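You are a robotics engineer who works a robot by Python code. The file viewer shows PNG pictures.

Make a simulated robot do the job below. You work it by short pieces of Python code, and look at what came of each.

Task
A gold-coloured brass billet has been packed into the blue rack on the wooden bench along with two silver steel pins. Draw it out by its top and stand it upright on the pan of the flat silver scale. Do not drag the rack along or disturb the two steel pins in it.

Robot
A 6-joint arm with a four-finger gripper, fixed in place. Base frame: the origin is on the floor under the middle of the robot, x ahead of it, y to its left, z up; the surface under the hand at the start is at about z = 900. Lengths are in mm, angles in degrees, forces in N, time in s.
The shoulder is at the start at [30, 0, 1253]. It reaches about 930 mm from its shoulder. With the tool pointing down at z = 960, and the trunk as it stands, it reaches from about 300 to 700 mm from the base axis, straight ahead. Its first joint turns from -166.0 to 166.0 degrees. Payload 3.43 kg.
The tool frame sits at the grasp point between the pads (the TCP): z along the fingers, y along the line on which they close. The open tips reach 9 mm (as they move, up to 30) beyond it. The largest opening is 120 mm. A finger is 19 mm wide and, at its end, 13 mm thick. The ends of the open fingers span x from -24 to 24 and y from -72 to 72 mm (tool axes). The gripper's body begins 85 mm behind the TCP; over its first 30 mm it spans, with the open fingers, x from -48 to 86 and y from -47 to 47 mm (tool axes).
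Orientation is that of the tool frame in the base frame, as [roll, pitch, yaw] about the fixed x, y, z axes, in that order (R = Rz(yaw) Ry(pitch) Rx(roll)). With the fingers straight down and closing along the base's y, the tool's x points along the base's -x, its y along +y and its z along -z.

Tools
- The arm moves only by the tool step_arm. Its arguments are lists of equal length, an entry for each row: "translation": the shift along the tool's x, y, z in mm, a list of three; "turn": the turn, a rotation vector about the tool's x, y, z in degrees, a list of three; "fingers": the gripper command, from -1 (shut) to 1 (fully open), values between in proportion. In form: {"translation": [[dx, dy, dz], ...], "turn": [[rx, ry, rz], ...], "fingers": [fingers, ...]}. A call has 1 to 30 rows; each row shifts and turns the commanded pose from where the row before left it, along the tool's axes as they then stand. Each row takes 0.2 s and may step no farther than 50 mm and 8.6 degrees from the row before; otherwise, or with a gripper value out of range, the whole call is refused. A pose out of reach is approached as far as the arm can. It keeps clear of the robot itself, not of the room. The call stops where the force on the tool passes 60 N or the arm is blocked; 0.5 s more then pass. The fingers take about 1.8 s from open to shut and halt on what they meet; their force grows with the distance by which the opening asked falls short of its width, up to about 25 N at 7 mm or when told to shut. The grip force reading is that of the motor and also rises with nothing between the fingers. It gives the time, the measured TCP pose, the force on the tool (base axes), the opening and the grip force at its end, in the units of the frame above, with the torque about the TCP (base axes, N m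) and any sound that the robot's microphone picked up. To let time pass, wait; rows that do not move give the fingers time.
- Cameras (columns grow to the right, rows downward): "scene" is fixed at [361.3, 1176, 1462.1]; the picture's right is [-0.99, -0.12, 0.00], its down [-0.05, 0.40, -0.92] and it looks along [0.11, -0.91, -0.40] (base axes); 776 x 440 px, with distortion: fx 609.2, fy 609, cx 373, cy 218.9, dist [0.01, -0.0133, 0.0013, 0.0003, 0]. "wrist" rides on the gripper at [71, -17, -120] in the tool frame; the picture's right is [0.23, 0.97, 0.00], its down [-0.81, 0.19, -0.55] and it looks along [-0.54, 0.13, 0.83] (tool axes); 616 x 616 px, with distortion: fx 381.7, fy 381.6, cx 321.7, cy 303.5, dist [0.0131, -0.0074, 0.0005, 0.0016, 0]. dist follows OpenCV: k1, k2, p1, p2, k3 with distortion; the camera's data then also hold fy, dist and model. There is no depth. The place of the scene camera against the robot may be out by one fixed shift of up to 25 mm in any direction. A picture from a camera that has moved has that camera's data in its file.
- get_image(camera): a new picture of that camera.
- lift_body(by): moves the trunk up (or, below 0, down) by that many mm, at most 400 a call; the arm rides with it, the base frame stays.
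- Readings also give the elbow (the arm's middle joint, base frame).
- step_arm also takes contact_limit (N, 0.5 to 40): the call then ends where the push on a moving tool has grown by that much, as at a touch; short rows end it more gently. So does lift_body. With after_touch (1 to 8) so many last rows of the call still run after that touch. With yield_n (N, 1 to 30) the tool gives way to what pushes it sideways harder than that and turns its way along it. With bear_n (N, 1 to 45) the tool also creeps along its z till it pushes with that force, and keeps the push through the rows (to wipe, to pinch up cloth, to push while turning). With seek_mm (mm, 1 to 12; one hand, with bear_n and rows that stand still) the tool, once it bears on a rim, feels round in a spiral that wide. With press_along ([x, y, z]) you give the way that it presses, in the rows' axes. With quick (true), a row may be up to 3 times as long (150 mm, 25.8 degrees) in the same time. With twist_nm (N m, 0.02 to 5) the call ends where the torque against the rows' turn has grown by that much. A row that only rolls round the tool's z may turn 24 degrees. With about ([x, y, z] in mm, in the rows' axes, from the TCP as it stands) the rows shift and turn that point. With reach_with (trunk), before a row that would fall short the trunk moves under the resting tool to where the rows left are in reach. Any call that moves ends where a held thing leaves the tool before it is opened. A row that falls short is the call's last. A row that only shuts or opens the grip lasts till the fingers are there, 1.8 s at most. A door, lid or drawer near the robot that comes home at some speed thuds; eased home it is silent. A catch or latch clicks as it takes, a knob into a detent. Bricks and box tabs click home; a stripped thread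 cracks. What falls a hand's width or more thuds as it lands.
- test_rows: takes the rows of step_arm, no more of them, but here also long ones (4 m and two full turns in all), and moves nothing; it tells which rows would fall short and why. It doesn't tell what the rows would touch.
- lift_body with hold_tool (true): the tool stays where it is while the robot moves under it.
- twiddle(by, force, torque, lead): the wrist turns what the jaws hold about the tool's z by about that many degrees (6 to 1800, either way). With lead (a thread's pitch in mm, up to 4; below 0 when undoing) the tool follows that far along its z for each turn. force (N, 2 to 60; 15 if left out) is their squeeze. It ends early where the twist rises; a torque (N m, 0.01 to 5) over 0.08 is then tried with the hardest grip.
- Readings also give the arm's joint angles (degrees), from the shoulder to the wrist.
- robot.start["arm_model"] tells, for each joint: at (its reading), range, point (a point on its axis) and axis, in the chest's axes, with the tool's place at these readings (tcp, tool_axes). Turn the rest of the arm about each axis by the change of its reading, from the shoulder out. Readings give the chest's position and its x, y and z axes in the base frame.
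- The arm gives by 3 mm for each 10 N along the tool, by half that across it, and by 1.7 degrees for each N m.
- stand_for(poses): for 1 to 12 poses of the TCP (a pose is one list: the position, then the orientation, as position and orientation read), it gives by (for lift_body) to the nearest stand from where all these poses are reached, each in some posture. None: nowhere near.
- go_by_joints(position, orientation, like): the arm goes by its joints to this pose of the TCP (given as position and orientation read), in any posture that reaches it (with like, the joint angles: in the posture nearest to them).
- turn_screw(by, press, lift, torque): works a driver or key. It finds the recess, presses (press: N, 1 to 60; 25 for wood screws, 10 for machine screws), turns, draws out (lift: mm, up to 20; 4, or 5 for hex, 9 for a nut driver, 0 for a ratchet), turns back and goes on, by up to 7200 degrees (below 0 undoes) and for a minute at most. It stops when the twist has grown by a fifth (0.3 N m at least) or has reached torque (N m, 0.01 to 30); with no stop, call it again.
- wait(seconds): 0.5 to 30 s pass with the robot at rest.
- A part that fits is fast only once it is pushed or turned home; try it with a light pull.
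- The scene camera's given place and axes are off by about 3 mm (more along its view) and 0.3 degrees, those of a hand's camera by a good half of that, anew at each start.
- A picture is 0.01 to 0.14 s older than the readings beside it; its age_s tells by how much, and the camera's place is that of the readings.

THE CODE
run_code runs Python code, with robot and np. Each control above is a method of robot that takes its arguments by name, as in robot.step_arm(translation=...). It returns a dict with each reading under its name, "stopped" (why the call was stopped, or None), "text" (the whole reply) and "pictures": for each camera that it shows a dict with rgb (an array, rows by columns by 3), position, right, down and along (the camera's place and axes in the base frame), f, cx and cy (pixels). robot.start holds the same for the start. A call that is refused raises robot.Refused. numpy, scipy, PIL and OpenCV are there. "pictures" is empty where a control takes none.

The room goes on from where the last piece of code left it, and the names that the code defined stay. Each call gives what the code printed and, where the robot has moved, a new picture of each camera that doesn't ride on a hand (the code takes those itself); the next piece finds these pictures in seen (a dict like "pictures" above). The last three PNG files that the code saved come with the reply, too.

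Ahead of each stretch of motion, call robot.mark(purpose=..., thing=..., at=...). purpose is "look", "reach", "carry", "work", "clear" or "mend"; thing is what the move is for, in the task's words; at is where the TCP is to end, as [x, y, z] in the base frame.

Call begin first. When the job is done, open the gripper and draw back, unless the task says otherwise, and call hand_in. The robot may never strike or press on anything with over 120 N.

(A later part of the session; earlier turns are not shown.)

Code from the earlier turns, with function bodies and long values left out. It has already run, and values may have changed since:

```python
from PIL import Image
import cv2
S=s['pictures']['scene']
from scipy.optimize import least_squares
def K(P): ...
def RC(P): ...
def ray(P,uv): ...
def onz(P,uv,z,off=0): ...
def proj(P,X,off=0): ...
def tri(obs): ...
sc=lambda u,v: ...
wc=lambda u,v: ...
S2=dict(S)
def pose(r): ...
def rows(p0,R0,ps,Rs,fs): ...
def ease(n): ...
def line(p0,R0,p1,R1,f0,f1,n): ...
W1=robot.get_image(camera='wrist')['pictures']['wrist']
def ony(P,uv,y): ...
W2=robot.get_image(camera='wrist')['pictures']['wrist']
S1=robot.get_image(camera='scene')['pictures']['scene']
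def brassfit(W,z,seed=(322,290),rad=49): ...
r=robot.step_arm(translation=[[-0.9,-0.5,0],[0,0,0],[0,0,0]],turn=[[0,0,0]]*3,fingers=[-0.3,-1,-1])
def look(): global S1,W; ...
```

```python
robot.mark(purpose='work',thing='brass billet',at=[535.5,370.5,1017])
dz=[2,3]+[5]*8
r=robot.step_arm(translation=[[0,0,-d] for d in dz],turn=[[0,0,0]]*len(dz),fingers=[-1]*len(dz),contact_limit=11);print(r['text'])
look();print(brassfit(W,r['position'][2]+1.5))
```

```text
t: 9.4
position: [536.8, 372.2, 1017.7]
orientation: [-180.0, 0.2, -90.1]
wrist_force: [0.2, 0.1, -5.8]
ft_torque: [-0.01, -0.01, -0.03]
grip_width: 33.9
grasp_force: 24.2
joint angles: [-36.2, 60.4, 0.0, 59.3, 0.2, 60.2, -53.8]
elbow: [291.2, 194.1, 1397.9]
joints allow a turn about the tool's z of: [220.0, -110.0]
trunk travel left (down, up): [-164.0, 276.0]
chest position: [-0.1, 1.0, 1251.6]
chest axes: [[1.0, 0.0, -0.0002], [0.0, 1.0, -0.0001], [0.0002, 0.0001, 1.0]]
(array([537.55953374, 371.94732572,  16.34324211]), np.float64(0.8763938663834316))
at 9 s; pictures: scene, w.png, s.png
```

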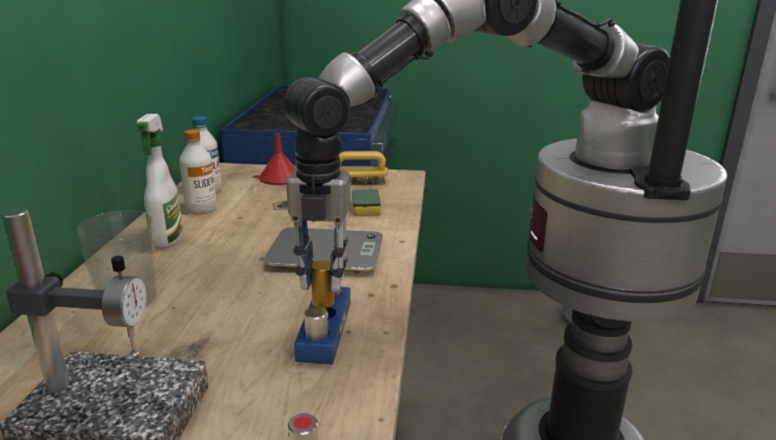

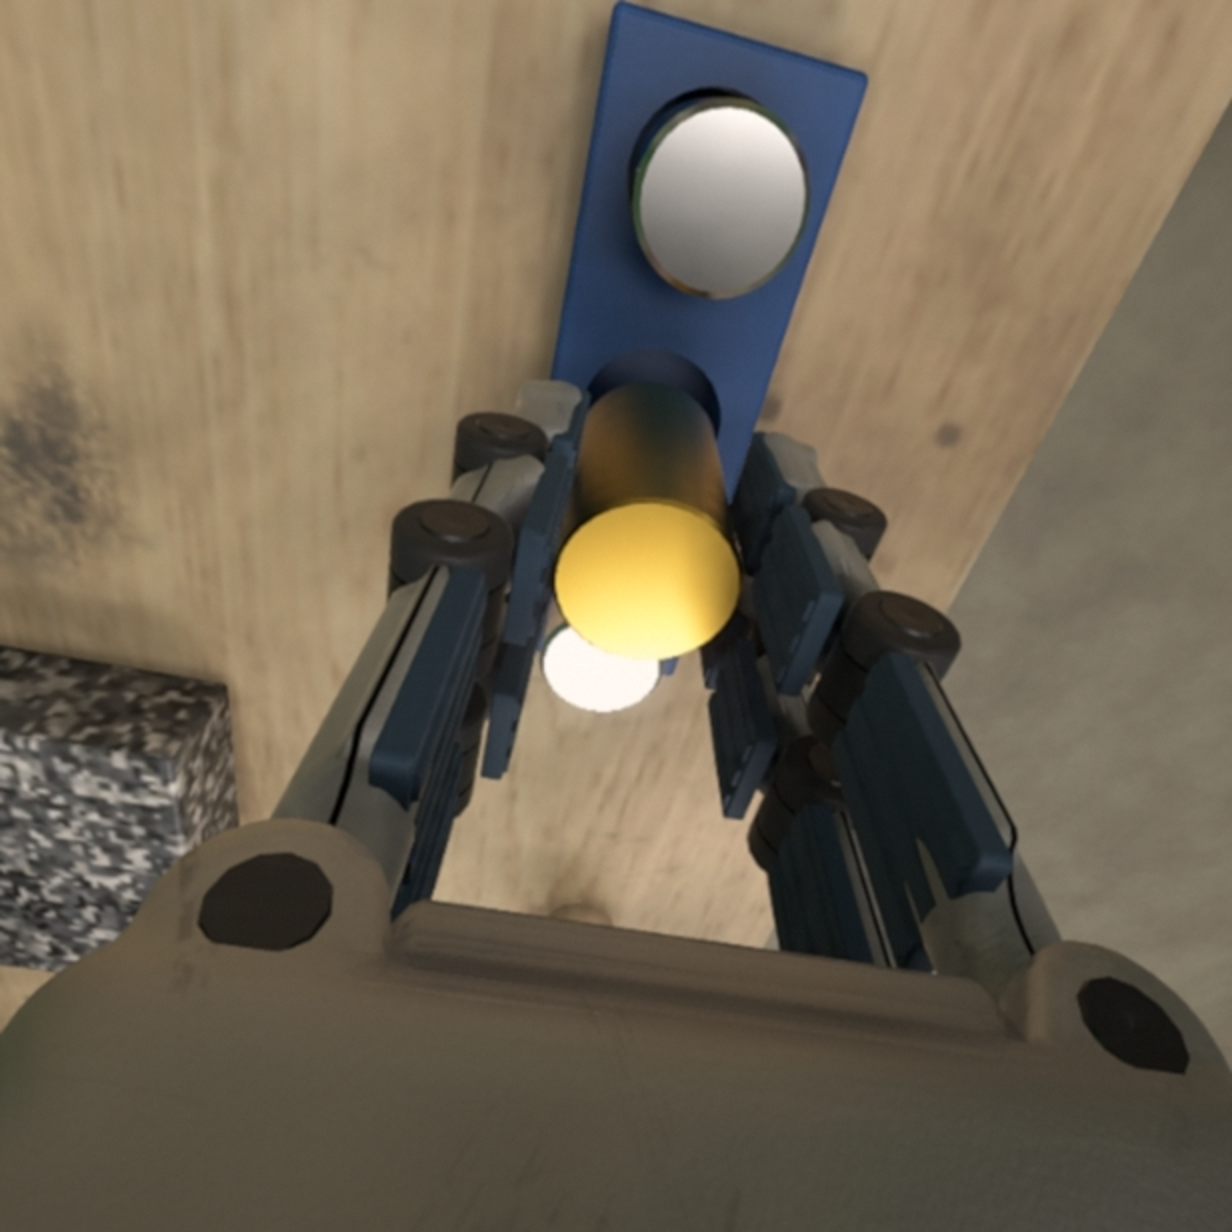

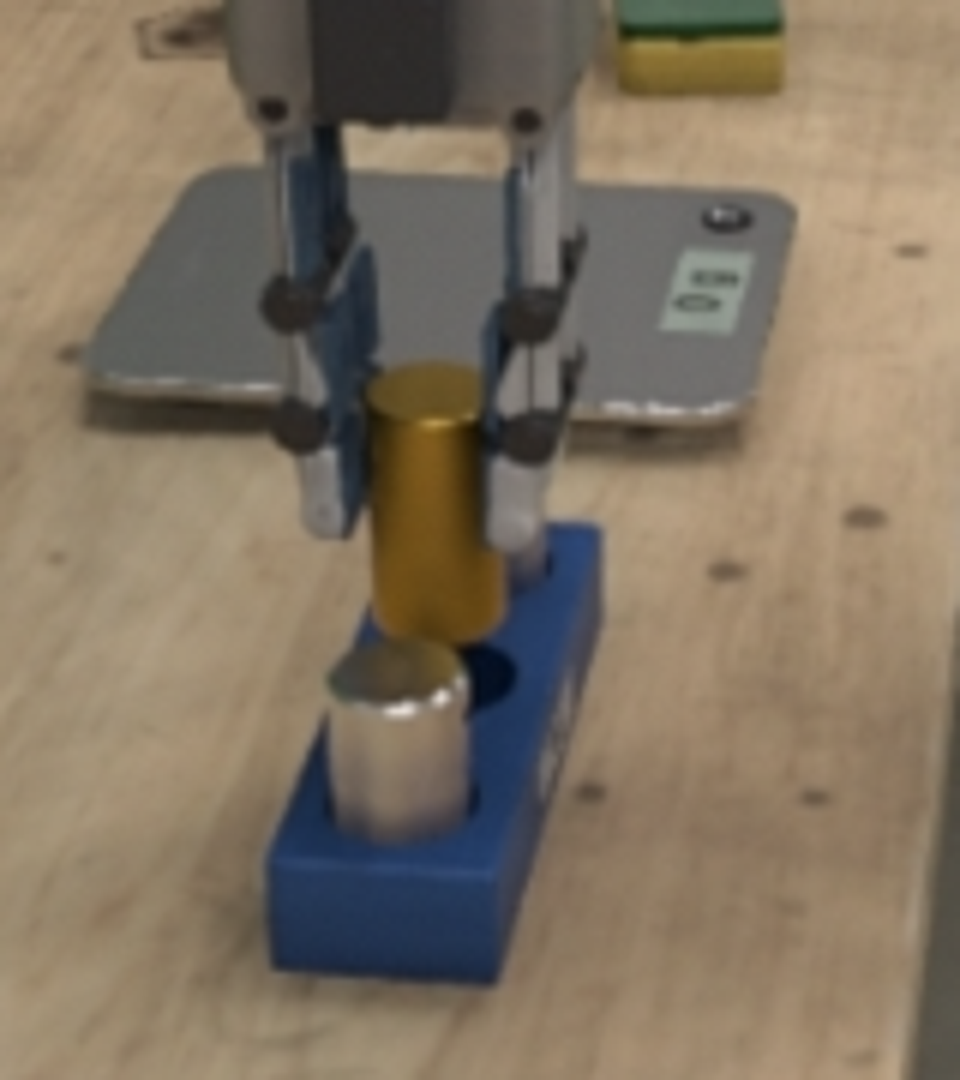

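```python
pb=ony(S2,sc(440,647),388);p,R=pose(r);hang=p[2]-pb[2];print(pb,hang)
assert 60<hang<74
from scipy.interpolate import BSpline
cp=np.array([p,p+[0,0,28],[p[0],p[1]-1,1070],[545,320,1074],[575,200,1066],[598,101,1045],[598,101,919.5+hang+11]])
k=3;kn=np.r_[[0]*k,np.linspace(0,1,len(cp)-k+1),[1]*k];Q=BSpline(kn,cp,k)(np.linspace(0,1,600))
sl=np.r_[0,np.cumsum(np.linalg.norm(np.diff(Q,axis=0),axis=1))]
n=19;ps=np.stack([np.interp(ease(n)*sl[-1],sl,Q[:,i]) for i in range(3)],1)
gap=np.hypot(np.maximum(np.linalg.norm(Q[:,:2]-[535.8,312.7],axis=1)-35.5,0),np.maximum(Q[:,2]-hang-973,0));print('min gap',gap.min());assert gap.min()>15
robot.mark(purpose='carry',thing='brass billet',at=[598,101,round(919.5+hang,1)])
r=robot.step_arm(**rows(p,R,ps,[R]*n,[-1]*n));print(r['text'])
look()
```

```text
[533.  388.  955.7] 62.0
min gap 23.810377574032103
t: 13.5
position: [597.1, 99.0, 991.9]
orientation: [-180.0, 0.2, -90.1]
wrist_force: [-0.1, -0.3, -4.7]
ft_torque: [0.02, -0.03, 0.01]
grip_width: 33.9
grasp_force: 24.8
joint angles: [-9.9, 53.9, 0.0, 78.1, 0.3, 48.0, -80.2]
elbow: [334.7, 51.0, 1432.7]
joints allow a turn about the tool's z of: [250.0, -90.0]
trunk travel left (down, up): [-164.0, 276.0]
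chest position: [-0.0, 0.8, 1251.5]
chest axes: [[1.0, 0.0, -0.0003], [0.0, 1.0, 0.0], [0.0003, 0.0, 1.0]]
at 14 s; pictures: scene, w.png, s.png
```

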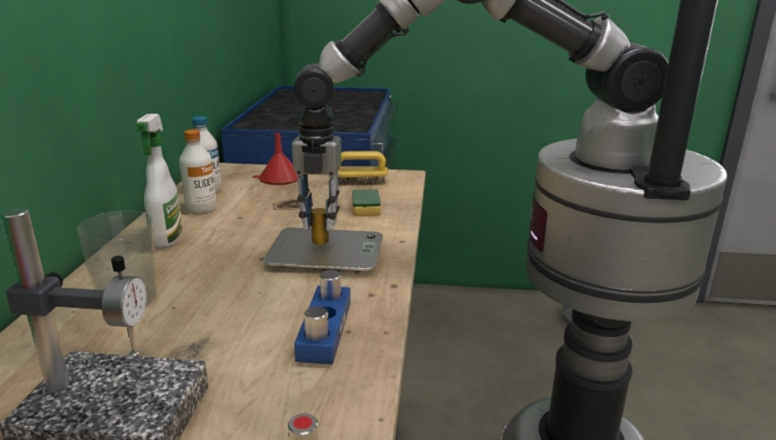

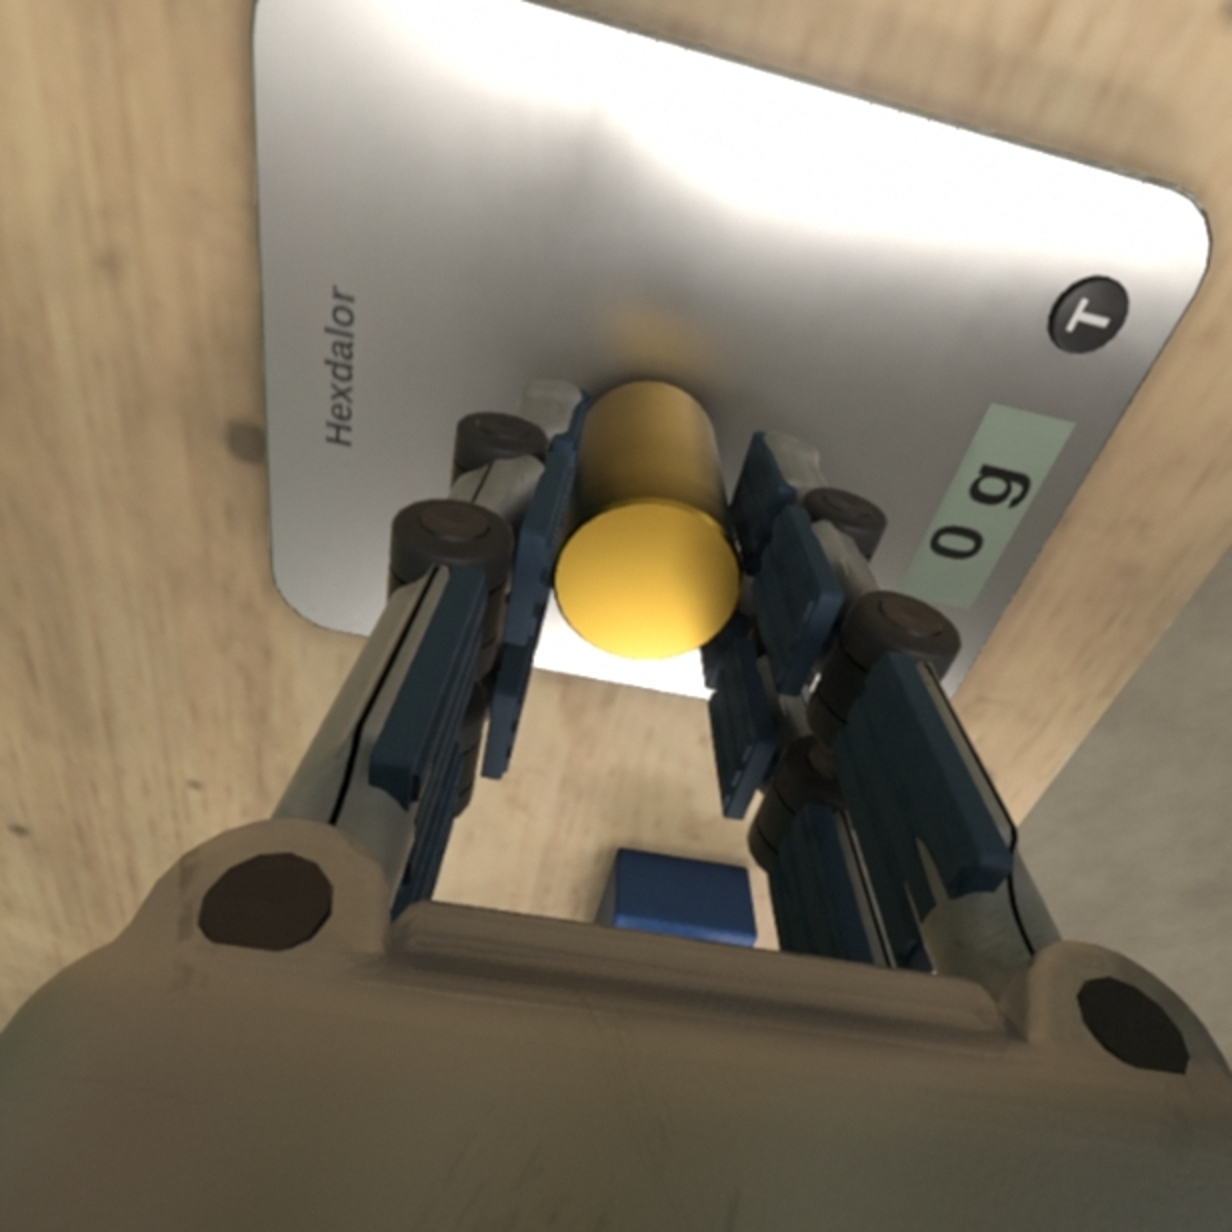

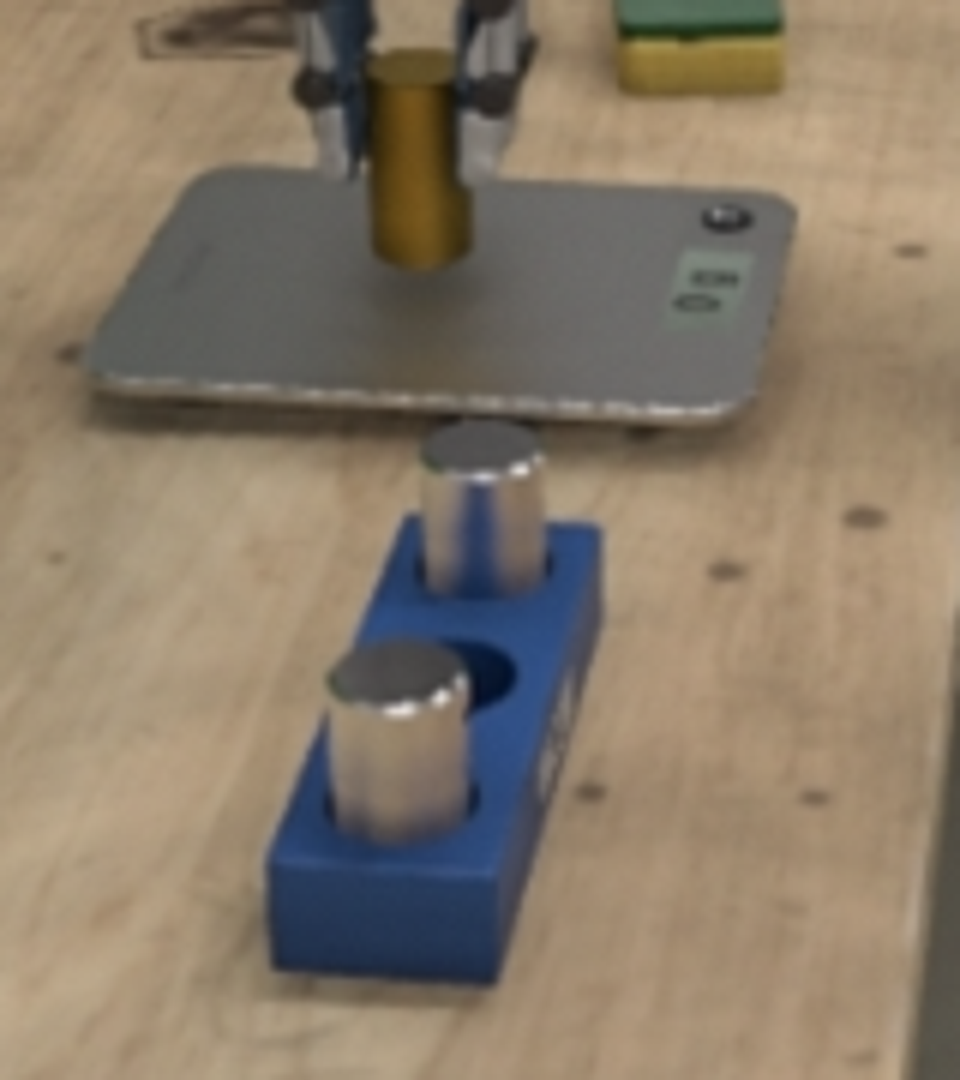

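```python
dz=[2.5,2.5]+[1.5]*10
r=robot.step_arm(translation=[[0,0,d] for d in dz],turn=[[0,0,0]]*len(dz),fingers=[-1]*len(dz),contact_limit=3.5);print(r['text'])
look()
```

```text
t: 15.6
position: [597.3, 99.1, 981.7]
orientation: [-180.0, 0.2, -90.1]
wrist_force: [0.5, 0.2, -4.9]
ft_torque: [-0.01, -0.01, 0.01]
grip_width: 33.9
grasp_force: 24.5
joint angles: [-9.9, 55.1, 0.0, 77.7, 0.3, 47.2, -80.2]
elbow: [335.3, 52.9, 1423.4]
joints allow a turn about the tool's z of: [250.0, -90.0]
trunk travel left (down, up): [-164.0, 276.0]
chest position: [0.1, 0.8, 1251.5]
chest axes: [[1.0, 0.0, -0.0003], [0.0, 1.0, 0.0], [0.0003, 0.0, 1.0]]
stopped in row 8: the force on the tool changed by as much as was asked; the commanded pose now lies on the row's line, as far along as the tool got
at 16 s; pictures: scene, w.png, s.png
```

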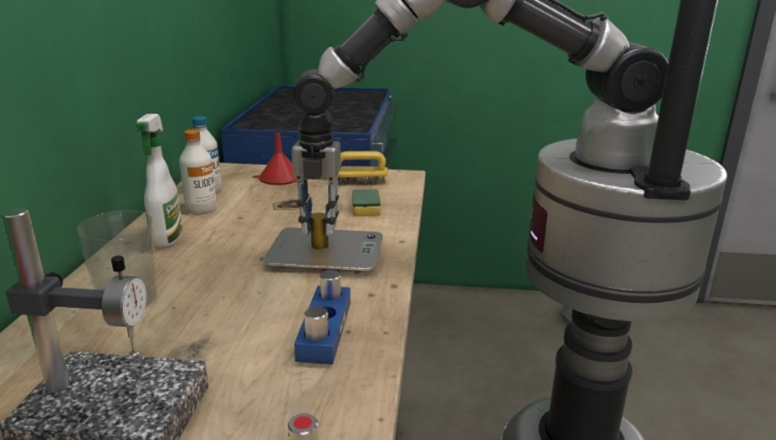

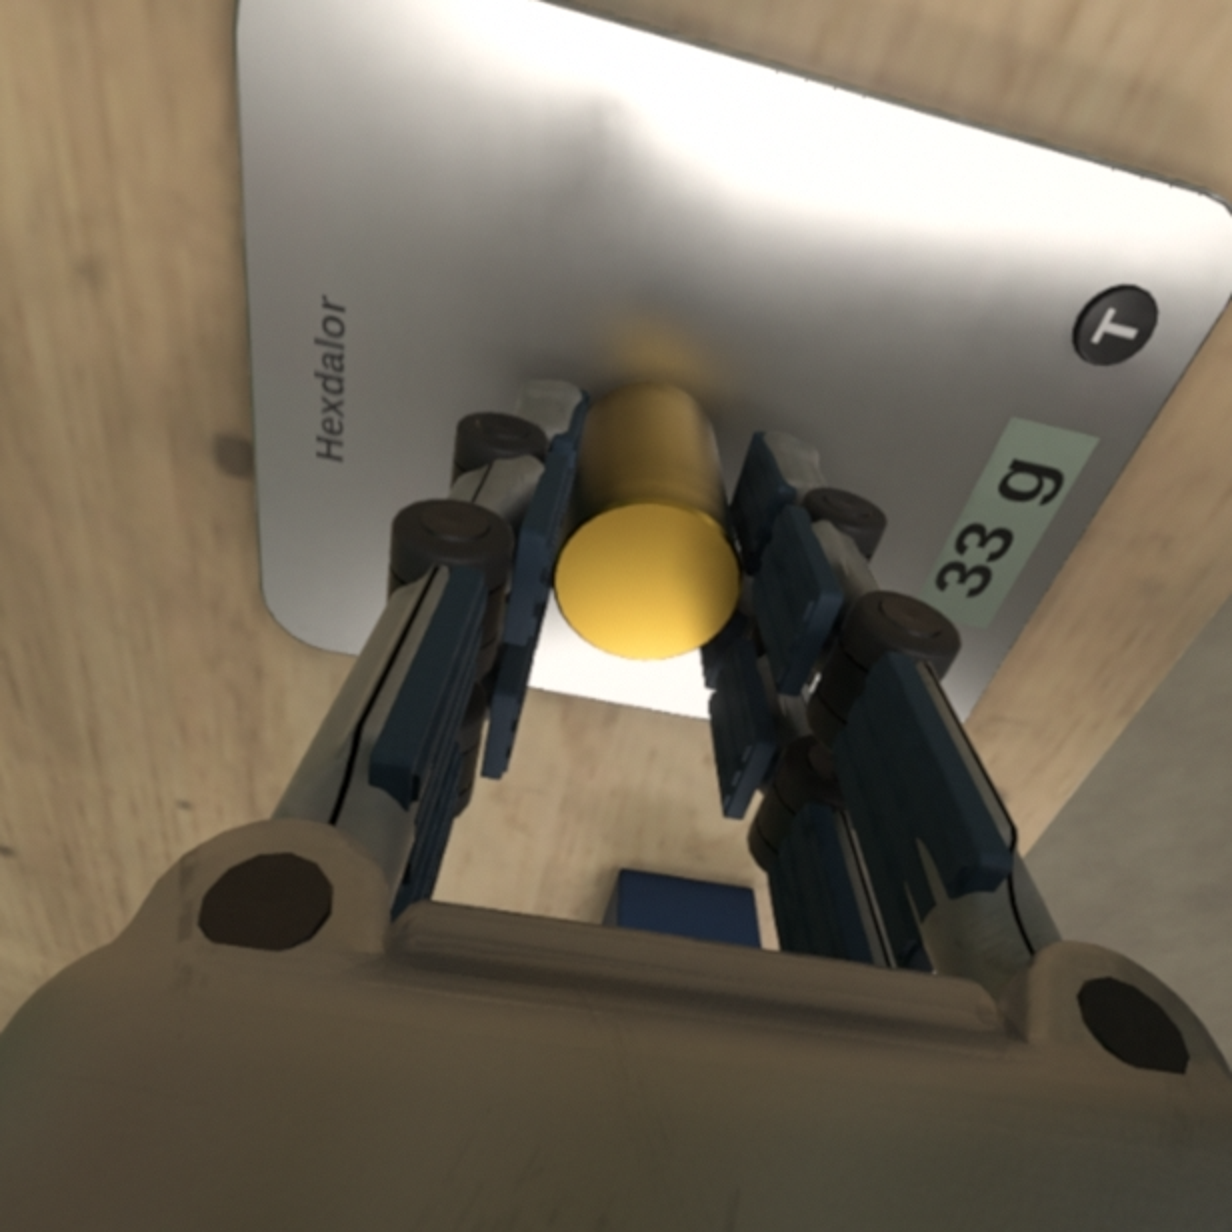

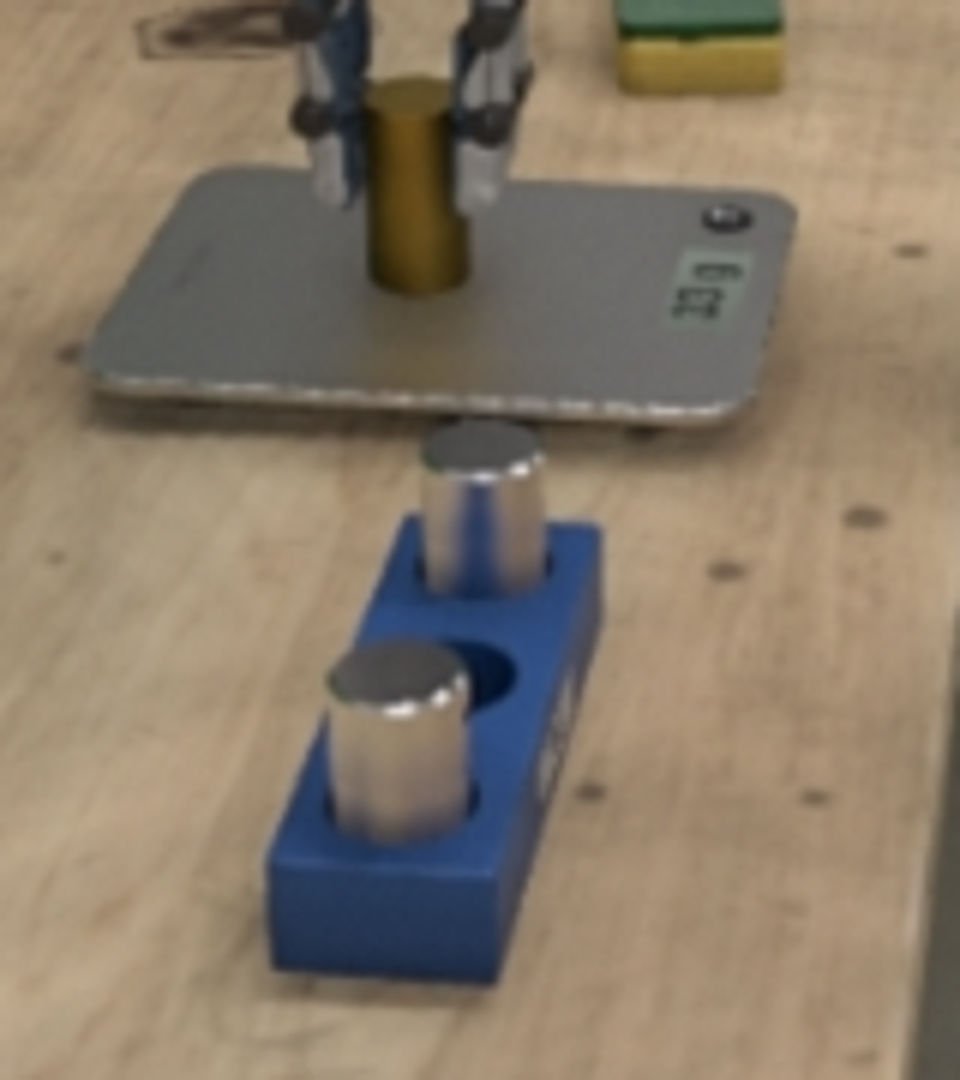

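```python
r=robot.step_arm(translation=[[0,0,1.2]],turn=[[0,0,0]],fingers=[-1]);print(r['position'],r['wrist_force'])
robot.mark(purpose='clear',thing='brass billet',at=[597,99,1102])
r=robot.step_arm(translation=[[0,0,0]],turn=[[0,0,0]],fingers=[0.0]);print(r['grip_width'],r['wrist_force'])
assert r['grip_width']>50
p,R=pose(r)
r=robot.step_arm(**line(p,R,p+[0,0,120],R,0.1,1,9));print(r['text'])
look()
a=np.concatenate([S['rgb'][200:380,250:410],S1['rgb'][200:380,250:410]],1)
Image.fromarray(a).resize((1600,900),Image.BICUBIC).save('s.png')
```

```text
[597.4, 99.1, 981.7] [-0.6, 0.2, -2.7]
60.4 [0.1, -0.7, -0.1]
t: 18.8
position: [597.9, 100.6, 1101.6]
orientation: [-179.9, 0.3, -90.1]
wrist_force: [0.0, 0.4, 0.4]
ft_torque: [-0.03, 0.0, 0.02]
grip_width: 120.1
grasp_force: 0.2
joint angles: [-9.9, 44.4, 0.0, 75.3, 0.3, 60.2, -80.2]
elbow: [300.4, 46.3, 1480.2]
joints allow a turn about the tool's z of: [250.0, -90.0]
trunk travel left (down, up): [-164.0, 276.0]
chest position: [-0.6, 0.7, 1251.6]
chest axes: [[1.0, 0.0, 0.0003], [0.0, 1.0, 0.0], [-0.0003, 0.0, 1.0]]
at 19 s; pictures: scene, w.png, s.png
```

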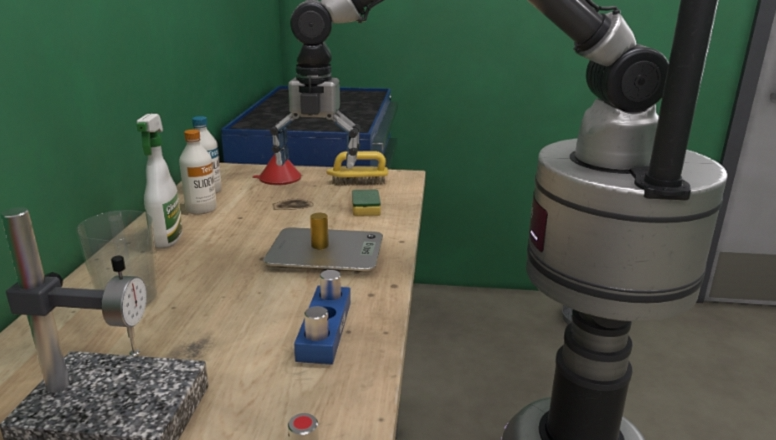

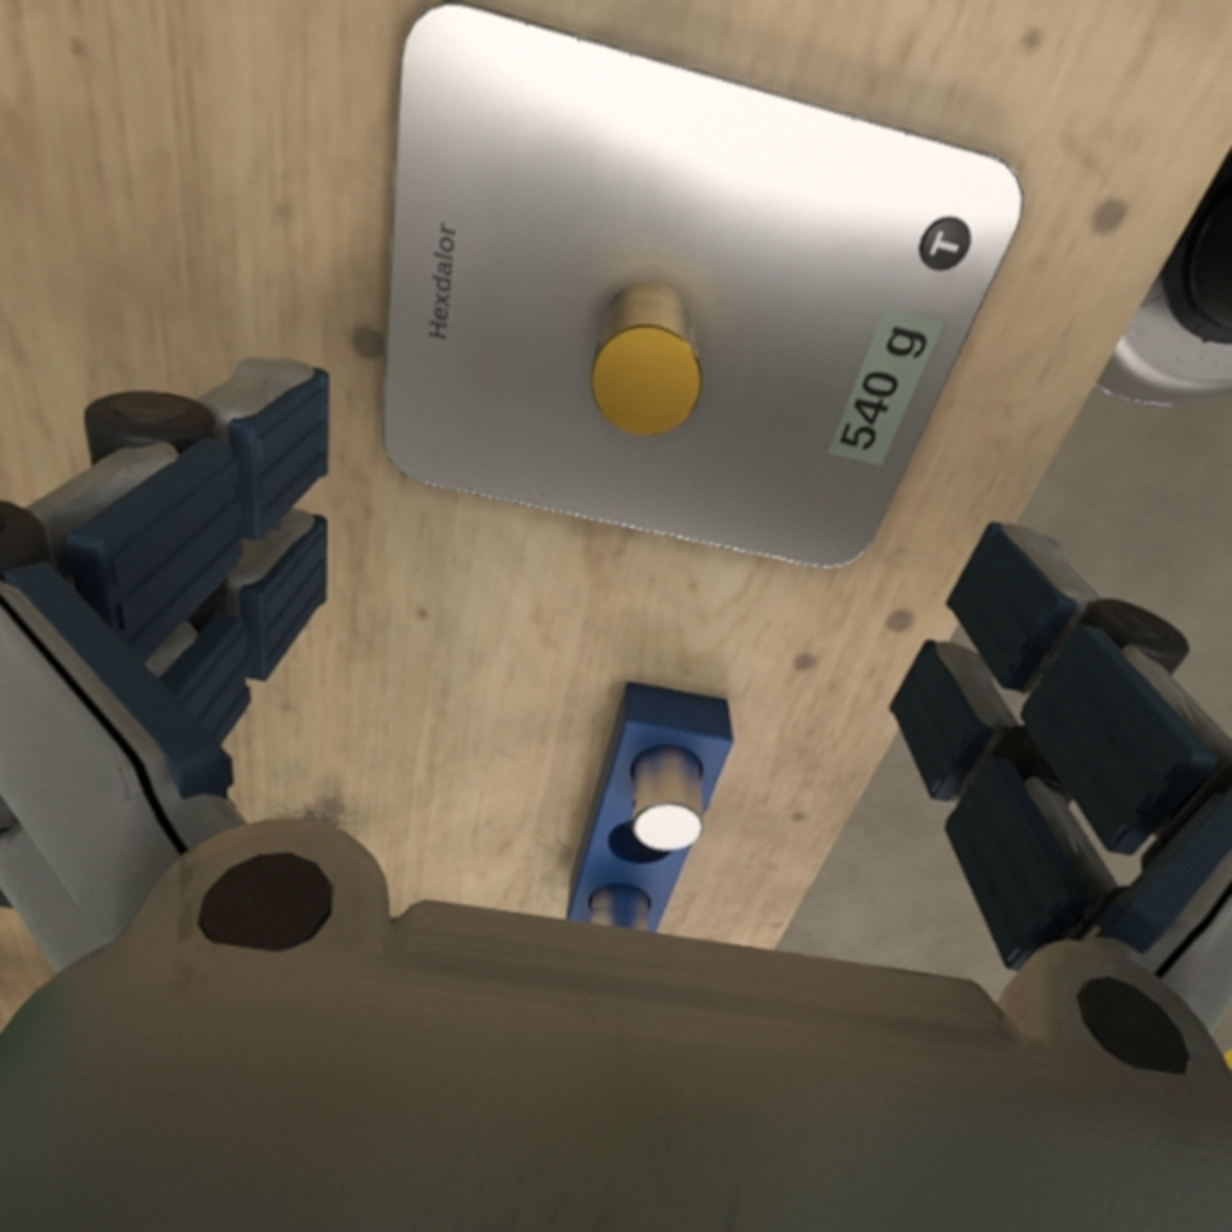

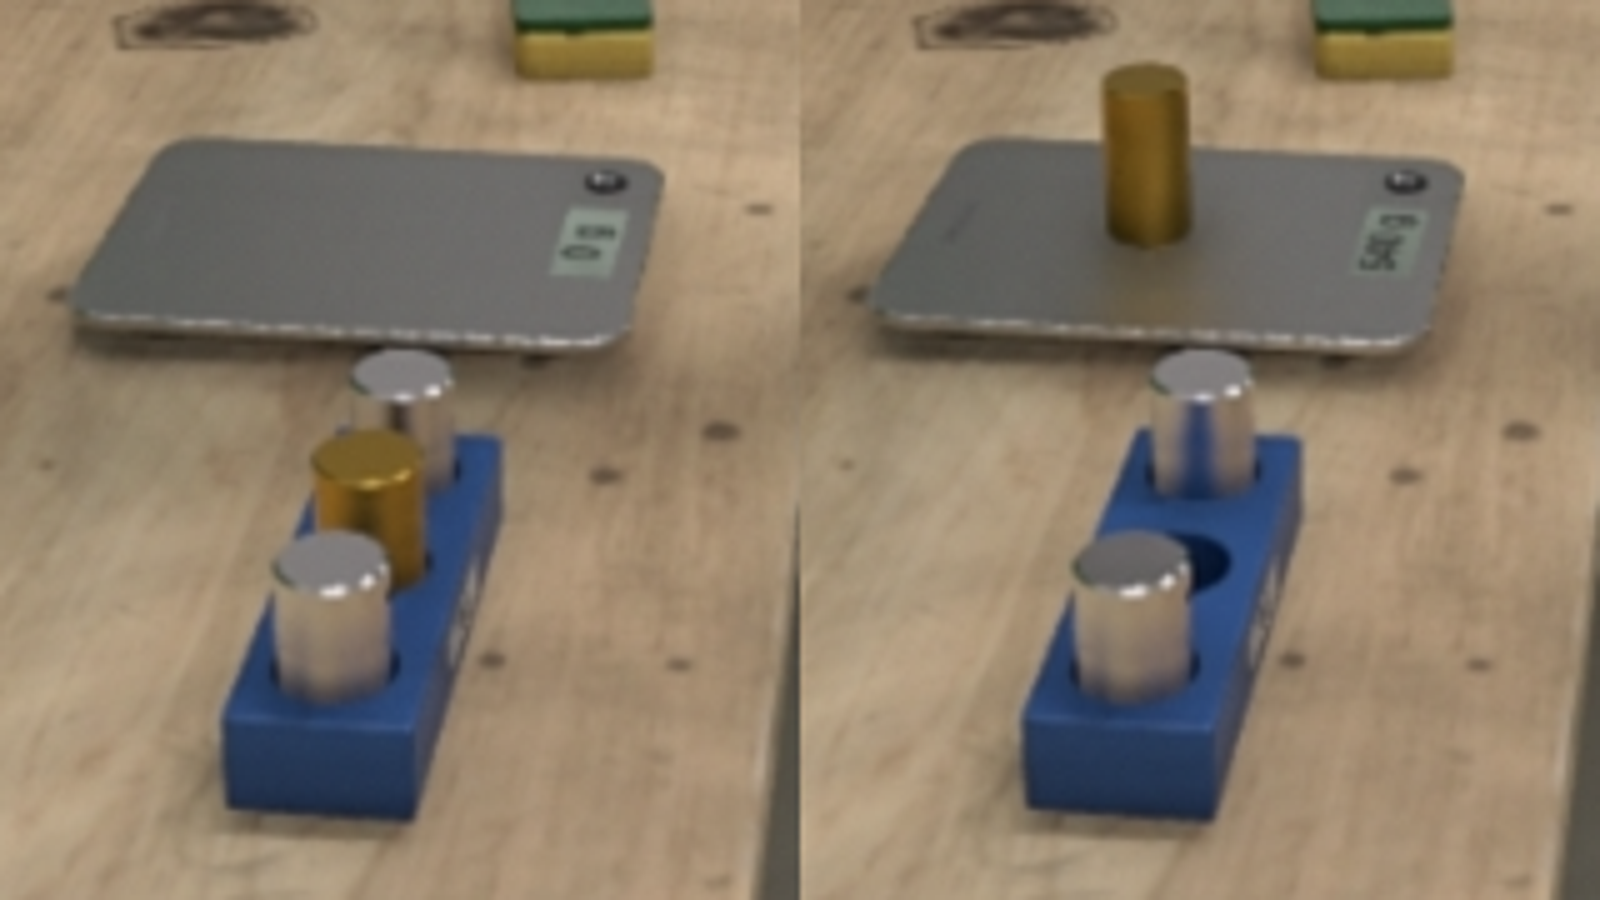

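Request:
hand_in()

```text
Handed in.
```

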